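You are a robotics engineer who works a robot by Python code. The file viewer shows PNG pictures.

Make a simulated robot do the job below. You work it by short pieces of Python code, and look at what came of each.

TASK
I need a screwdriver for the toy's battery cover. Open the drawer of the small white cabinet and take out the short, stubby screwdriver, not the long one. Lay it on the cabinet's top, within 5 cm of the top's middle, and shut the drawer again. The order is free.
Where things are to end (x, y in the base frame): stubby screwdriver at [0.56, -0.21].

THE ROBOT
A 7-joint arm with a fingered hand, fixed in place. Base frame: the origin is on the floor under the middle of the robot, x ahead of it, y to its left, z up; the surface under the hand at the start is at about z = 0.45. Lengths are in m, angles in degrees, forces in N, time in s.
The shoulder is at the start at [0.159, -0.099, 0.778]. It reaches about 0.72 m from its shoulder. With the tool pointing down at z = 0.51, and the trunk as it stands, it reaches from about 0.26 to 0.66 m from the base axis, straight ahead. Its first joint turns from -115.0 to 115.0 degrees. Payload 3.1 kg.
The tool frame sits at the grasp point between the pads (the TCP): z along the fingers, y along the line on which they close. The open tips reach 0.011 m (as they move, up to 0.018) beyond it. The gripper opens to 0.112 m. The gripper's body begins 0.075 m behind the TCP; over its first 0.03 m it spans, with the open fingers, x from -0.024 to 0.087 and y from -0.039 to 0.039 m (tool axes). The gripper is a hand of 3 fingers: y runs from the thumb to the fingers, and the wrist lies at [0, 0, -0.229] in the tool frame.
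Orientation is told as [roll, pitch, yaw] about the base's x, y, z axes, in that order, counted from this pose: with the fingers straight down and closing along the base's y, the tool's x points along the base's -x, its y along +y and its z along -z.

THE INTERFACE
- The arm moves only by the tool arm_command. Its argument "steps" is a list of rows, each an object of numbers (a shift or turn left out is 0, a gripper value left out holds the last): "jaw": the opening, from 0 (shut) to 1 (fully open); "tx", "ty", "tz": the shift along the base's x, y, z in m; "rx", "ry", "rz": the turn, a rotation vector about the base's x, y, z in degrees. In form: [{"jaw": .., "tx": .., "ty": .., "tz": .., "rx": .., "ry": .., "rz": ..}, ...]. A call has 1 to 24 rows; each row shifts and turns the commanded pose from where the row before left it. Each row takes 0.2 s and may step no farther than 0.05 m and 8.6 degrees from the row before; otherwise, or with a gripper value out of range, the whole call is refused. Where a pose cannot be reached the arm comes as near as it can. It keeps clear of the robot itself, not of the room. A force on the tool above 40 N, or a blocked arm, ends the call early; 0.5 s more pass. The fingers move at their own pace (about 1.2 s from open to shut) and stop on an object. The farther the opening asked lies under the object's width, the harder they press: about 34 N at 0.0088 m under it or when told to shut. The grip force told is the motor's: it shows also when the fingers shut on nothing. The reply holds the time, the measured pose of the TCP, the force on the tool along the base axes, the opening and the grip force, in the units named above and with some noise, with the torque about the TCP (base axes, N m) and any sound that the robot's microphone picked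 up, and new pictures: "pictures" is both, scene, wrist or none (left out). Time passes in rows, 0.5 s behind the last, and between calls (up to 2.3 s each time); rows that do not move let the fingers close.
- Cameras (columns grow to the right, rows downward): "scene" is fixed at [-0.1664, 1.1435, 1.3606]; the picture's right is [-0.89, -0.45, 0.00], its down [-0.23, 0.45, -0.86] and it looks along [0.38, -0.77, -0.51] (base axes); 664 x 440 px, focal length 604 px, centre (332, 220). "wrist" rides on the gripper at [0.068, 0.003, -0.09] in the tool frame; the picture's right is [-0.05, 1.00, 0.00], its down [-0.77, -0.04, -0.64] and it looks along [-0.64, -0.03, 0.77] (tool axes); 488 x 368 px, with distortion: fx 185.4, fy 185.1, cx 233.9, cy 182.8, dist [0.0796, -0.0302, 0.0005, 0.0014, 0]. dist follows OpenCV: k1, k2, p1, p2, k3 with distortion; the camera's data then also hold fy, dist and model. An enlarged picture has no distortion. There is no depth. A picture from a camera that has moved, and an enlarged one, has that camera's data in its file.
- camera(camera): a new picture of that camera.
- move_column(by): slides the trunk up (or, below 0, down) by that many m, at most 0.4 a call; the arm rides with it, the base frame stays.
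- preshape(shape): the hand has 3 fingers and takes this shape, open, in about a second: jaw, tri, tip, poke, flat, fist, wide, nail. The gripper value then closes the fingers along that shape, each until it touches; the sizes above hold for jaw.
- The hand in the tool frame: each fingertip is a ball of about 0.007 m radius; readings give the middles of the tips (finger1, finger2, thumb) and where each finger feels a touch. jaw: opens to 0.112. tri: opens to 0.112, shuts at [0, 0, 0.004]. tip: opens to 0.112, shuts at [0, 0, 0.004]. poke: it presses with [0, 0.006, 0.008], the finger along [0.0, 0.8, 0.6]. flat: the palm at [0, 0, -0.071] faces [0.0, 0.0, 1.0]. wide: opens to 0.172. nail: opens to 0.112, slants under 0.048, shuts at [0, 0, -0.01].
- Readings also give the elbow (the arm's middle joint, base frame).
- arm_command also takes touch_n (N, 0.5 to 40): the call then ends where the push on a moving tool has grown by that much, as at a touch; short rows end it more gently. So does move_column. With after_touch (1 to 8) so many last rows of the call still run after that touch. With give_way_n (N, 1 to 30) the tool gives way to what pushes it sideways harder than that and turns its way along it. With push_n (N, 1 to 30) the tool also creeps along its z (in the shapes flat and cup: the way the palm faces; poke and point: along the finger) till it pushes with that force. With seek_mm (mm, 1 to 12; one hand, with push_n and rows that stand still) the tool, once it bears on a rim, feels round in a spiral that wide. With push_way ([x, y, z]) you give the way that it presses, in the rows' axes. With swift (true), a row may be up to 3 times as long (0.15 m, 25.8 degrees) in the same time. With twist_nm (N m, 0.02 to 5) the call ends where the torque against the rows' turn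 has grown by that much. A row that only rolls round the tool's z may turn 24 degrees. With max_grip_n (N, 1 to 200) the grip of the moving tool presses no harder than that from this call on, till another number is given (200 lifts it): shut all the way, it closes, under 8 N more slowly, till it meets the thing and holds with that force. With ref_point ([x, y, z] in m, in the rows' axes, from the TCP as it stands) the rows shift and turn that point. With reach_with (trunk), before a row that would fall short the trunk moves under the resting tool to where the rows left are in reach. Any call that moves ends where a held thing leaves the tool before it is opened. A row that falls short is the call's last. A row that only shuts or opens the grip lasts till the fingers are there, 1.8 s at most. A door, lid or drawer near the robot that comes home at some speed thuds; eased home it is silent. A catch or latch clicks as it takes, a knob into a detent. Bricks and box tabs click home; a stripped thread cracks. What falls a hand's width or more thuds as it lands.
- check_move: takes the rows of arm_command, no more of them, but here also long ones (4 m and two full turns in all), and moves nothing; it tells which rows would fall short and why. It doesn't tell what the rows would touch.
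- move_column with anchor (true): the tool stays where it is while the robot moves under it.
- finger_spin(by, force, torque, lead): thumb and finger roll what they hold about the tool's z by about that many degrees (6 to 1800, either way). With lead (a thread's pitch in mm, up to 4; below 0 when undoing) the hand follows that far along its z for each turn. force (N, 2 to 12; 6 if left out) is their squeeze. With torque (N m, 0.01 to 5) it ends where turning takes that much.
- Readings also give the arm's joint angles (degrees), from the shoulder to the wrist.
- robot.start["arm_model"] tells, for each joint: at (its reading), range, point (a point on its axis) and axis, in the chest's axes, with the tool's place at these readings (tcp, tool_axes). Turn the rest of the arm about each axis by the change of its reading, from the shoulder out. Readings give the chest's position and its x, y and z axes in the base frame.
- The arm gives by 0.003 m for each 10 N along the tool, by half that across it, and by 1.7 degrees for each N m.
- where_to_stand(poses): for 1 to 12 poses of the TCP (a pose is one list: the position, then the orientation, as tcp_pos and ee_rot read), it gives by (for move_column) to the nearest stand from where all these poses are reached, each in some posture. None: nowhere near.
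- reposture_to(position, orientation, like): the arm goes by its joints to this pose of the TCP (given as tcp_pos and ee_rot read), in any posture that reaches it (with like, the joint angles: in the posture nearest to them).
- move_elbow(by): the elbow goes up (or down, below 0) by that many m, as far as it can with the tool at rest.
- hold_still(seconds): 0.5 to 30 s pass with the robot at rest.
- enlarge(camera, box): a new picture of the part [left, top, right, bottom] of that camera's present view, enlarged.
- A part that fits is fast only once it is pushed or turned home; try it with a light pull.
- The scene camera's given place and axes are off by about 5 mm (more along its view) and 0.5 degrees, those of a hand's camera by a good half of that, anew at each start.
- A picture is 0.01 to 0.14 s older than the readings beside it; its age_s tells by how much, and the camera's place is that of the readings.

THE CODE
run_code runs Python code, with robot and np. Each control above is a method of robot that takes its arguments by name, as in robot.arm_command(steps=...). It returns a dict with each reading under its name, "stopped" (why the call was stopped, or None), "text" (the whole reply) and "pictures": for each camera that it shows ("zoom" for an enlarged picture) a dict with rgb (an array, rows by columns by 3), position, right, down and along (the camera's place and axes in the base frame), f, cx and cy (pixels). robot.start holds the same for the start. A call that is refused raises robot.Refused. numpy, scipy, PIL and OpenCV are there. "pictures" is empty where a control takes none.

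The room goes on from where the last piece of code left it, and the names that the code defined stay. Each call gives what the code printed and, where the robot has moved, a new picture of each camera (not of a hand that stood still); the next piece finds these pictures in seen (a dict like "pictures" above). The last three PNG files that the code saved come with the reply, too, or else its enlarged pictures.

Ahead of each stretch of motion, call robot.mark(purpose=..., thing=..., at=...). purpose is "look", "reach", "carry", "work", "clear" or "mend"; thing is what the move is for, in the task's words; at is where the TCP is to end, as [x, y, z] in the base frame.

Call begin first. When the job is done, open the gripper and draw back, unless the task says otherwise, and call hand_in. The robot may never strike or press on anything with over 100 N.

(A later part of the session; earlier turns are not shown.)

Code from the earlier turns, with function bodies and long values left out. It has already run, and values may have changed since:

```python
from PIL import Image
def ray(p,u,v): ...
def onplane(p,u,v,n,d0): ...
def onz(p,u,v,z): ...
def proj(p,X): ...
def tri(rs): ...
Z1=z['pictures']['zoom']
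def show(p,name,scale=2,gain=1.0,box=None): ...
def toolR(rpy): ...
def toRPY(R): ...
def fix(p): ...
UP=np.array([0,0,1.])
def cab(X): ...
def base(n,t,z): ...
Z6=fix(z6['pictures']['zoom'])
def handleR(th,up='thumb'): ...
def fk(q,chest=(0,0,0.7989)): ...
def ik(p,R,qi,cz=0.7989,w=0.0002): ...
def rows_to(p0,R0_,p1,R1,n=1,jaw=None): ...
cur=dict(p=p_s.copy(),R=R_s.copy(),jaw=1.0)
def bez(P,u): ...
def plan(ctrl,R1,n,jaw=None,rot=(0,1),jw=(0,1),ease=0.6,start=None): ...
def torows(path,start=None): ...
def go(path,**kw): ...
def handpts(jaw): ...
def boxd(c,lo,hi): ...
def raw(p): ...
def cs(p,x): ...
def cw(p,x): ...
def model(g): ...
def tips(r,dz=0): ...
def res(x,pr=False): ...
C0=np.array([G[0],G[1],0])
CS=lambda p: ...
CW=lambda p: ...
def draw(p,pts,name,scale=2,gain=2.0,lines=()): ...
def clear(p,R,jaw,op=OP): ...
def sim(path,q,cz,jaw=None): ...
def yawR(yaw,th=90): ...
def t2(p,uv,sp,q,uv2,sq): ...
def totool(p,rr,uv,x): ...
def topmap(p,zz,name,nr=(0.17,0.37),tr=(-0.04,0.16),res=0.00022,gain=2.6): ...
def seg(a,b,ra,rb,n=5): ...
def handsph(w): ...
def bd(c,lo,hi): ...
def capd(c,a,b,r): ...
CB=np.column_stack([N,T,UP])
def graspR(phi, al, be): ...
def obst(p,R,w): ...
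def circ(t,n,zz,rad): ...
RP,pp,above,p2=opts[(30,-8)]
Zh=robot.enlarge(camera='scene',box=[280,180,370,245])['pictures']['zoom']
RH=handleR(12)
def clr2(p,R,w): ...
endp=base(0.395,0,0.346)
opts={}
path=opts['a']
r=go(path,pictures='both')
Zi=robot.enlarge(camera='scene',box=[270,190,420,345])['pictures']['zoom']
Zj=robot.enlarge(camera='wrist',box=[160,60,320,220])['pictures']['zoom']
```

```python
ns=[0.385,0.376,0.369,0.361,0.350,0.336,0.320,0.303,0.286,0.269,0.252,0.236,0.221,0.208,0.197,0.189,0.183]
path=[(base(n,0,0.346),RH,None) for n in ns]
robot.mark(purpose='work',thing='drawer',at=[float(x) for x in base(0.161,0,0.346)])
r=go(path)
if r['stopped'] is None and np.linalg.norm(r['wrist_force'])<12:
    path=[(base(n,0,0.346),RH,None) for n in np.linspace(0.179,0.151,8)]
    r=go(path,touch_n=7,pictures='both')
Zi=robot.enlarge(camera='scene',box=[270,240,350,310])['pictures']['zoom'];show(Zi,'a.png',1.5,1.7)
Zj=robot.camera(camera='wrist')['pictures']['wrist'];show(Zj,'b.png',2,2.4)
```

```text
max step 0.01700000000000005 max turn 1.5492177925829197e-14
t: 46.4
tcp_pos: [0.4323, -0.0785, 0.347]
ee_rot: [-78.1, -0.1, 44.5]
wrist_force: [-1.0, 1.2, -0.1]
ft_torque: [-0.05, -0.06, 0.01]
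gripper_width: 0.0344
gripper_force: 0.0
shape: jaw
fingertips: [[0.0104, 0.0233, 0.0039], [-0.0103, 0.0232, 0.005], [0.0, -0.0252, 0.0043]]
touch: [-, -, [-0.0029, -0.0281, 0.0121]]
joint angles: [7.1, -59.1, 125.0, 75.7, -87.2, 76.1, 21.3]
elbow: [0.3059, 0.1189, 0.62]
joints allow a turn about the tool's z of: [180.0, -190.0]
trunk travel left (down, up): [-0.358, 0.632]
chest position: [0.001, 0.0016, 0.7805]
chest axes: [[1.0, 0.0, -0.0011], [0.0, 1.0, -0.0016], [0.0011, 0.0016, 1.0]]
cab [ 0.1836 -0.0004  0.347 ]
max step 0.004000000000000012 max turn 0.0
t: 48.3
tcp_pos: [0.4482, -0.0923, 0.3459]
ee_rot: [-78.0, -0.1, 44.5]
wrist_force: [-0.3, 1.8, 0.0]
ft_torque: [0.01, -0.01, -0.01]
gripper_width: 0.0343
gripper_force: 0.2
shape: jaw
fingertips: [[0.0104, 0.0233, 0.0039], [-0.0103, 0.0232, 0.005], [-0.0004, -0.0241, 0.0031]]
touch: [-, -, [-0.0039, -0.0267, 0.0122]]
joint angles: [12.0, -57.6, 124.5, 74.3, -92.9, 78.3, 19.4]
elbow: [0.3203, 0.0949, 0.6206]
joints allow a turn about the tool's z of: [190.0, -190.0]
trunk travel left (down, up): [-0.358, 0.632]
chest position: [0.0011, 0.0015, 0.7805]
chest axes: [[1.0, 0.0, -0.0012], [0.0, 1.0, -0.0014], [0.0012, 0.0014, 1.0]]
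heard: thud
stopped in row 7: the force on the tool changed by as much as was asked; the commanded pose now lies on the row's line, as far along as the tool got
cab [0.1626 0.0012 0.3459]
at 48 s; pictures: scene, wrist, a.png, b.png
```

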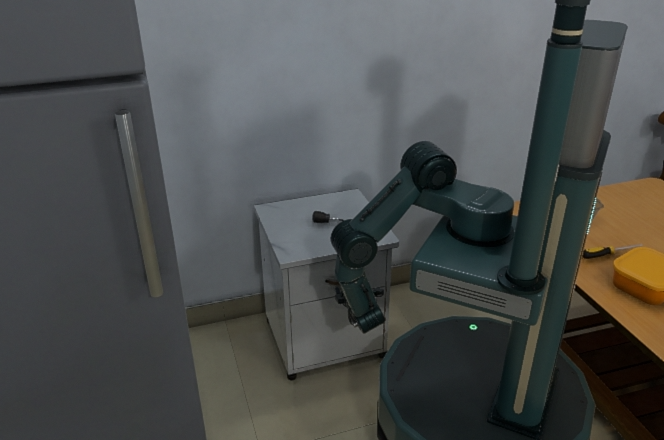

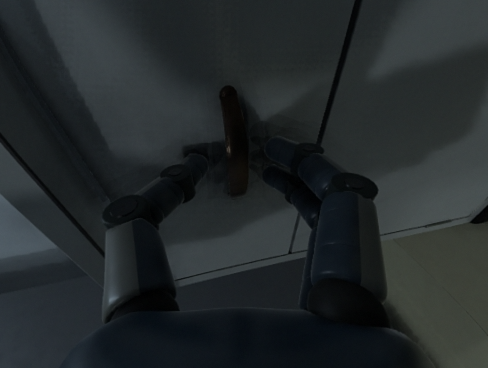

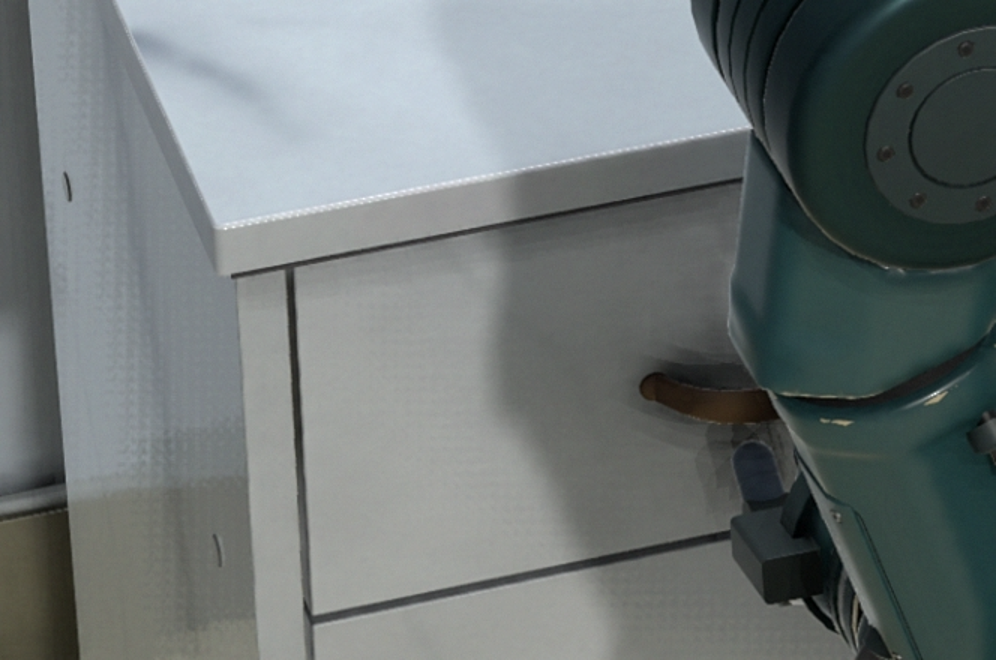

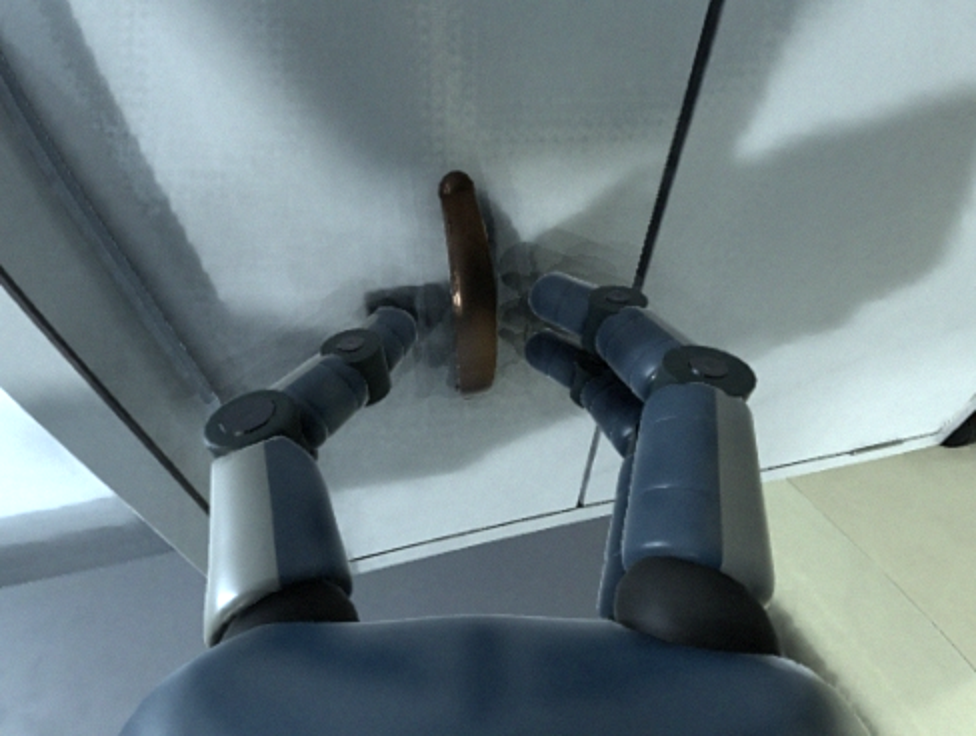

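```python
endp=base(0.32,0.0,0.37)
path=plan([base(0.24,0,0.346),endp],RH,10,jaw=1.0,jw=(0.3,0.9),ease=0.7)
chk=robot.check_move(steps=torows(path))['text'];print(chk)
if chk.startswith('every'):
    robot.mark(purpose='clear',thing='drawer',at=[float(x) for x in endp])
    r=go(path,pictures='both')
Zk=robot.enlarge(camera='scene',box=[250,245,330,310])['pictures']['zoom']
im=np.hstack([Z6['rgb'],Zk['rgb']]);Image.fromarray(np.clip(im*1.7,0,255).astype(np.uint8)).save('a.png')
Zl=CS(robot.enlarge(camera='scene',box=[280,185,375,250])['pictures']['zoom'])
ring=[np.array([0.56+0.05*np.cos(a),-0.21+0.05*np.sin(a),0.463]) for a in np.linspace(0,2*np.pi,60)]
draw(Zl,[(np.array([0.56,-0.21,0.463]),'red')],'b.png',1.5,1.6,[(ring,'red')])
Zm=robot.enlarge(camera='scene',box=[240,170,430,390])['pictures']['zoom']
im=np.hstack([Z1['rgb'][:,140:490],Zm['rgb'][:,140:490]]);Image.fromarray(np.clip(im*1.6,0,255).astype(np.uint8)).resize((1400,880)).save('c.png')
```

```text
max step 0.021348032257025706 max turn 0.03281309772663088
every row is in reach
fingertips at the last pose, as now bent (base frame): [[0.328, 0.011, 0.347], [0.342, 0.025, 0.347], [0.341, 0.012, 0.393]]
max step 0.021348032257025706 max turn 0.03281309772663088
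t: 50.7
tcp_pos: [0.3368, 0.0198, 0.3695]
ee_rot: [-78.1, 0.0, 44.8]
wrist_force: [-0.4, -1.0, 0.1]
ft_torque: [-0.02, 0.03, 0.02]
gripper_width: 0.1116
gripper_force: 0.1
shape: jaw
fingertips: [[0.0101, 0.0624, 0.0051], [-0.01, 0.0615, 0.0037], [-0.0002, -0.0639, 0.0037]]
joint angles: [-26.6, -67.2, 120.4, 86.1, -48.5, 58.9, 20.1]
elbow: [0.1765, 0.2472, 0.6348]
joints allow a turn about the tool's z of: [50.0, -200.0]
trunk travel left (down, up): [-0.366, 0.624]
chest position: [0.0005, 0.0024, 0.7853]
chest axes: [[1.0, 0.0, -0.0004], [0.0, 1.0, -0.0025], [0.0004, 0.0025, 1.0]]
cab [0.3206 0.0009 0.3695]
at 51 s; pictures: scene, wrist, a.png, b.png, c.png
```

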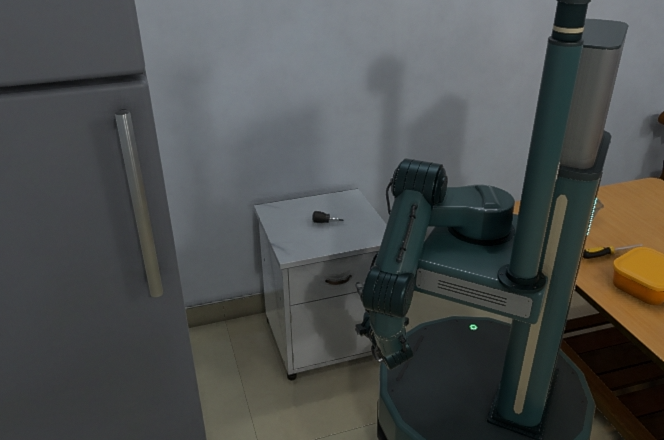

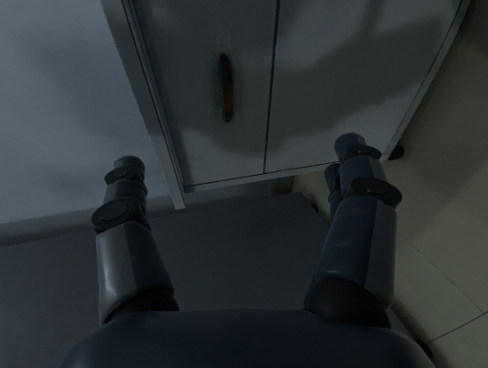

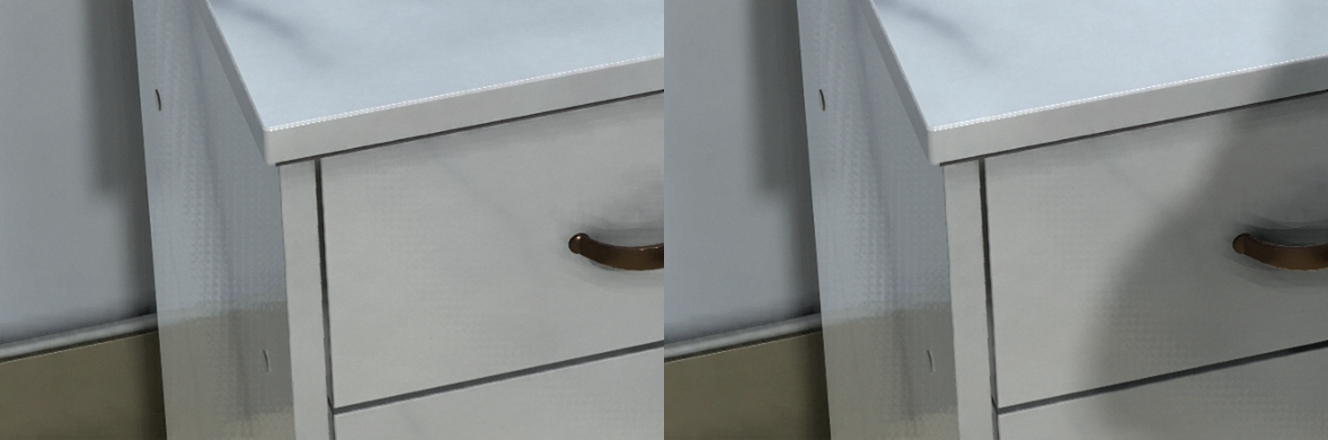

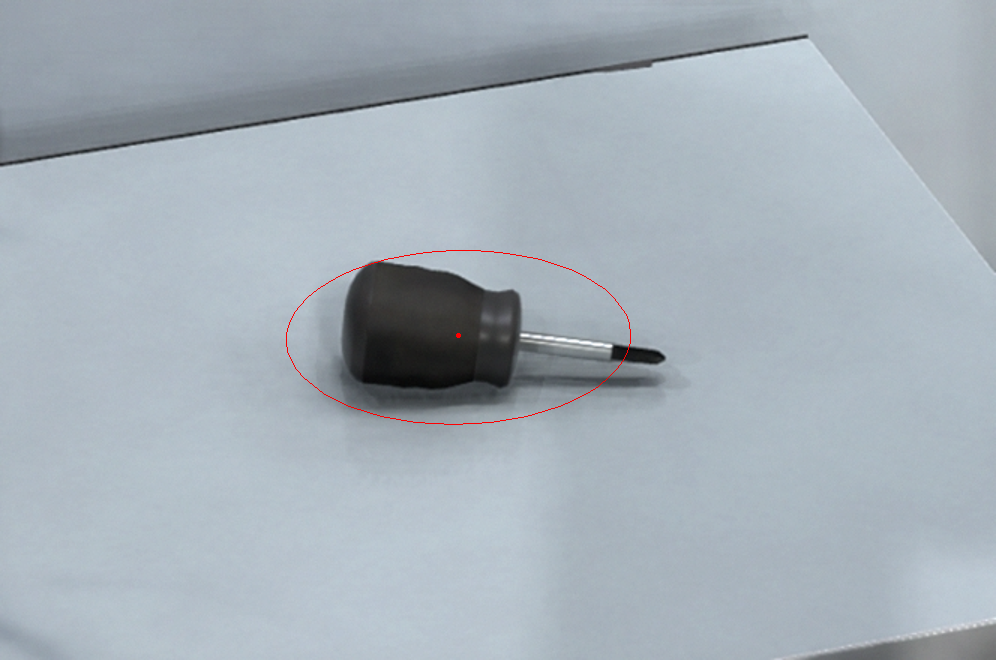

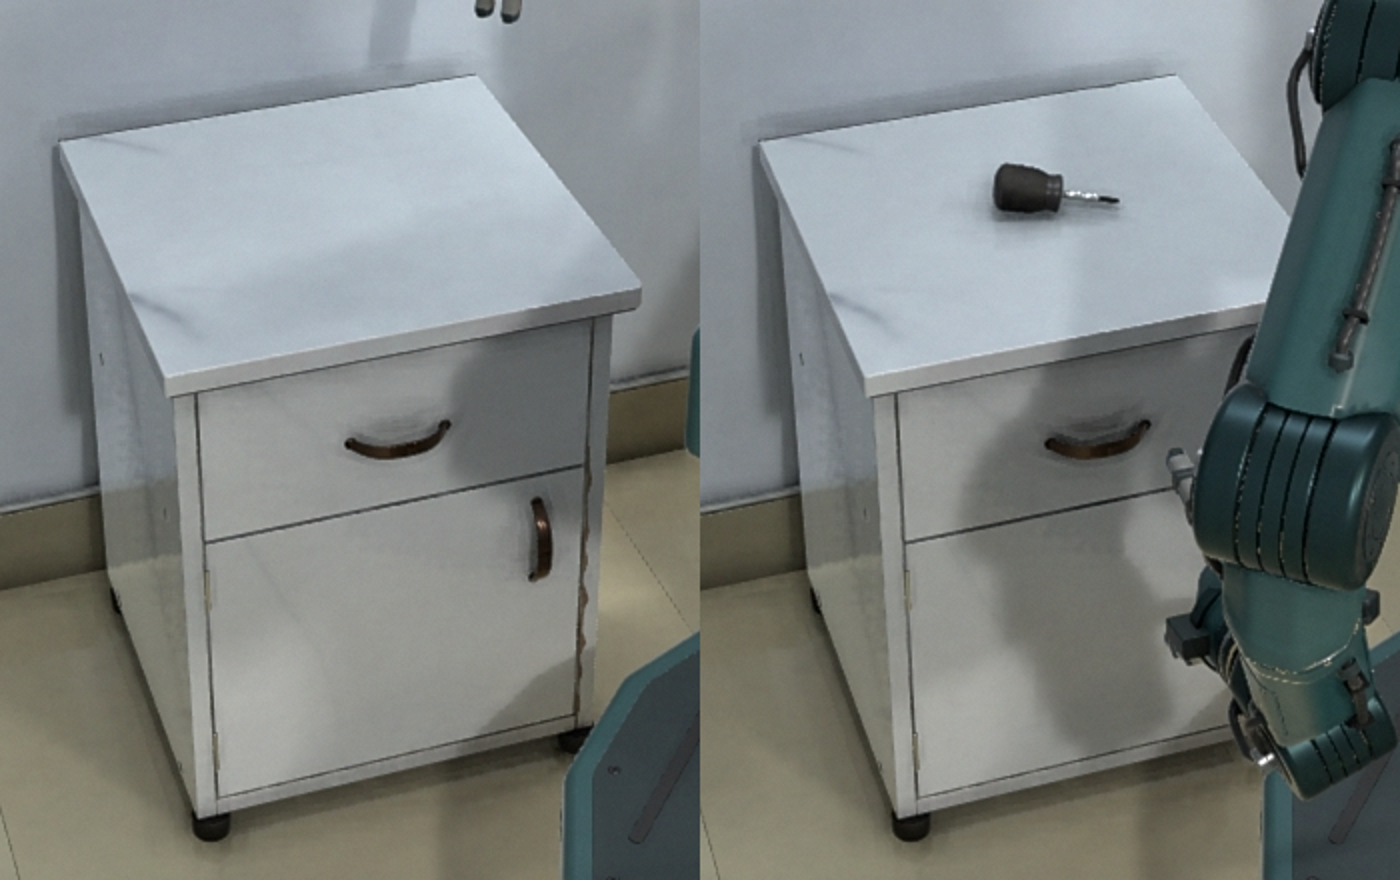

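Request:
hand_in()

```text
Handed in.
```

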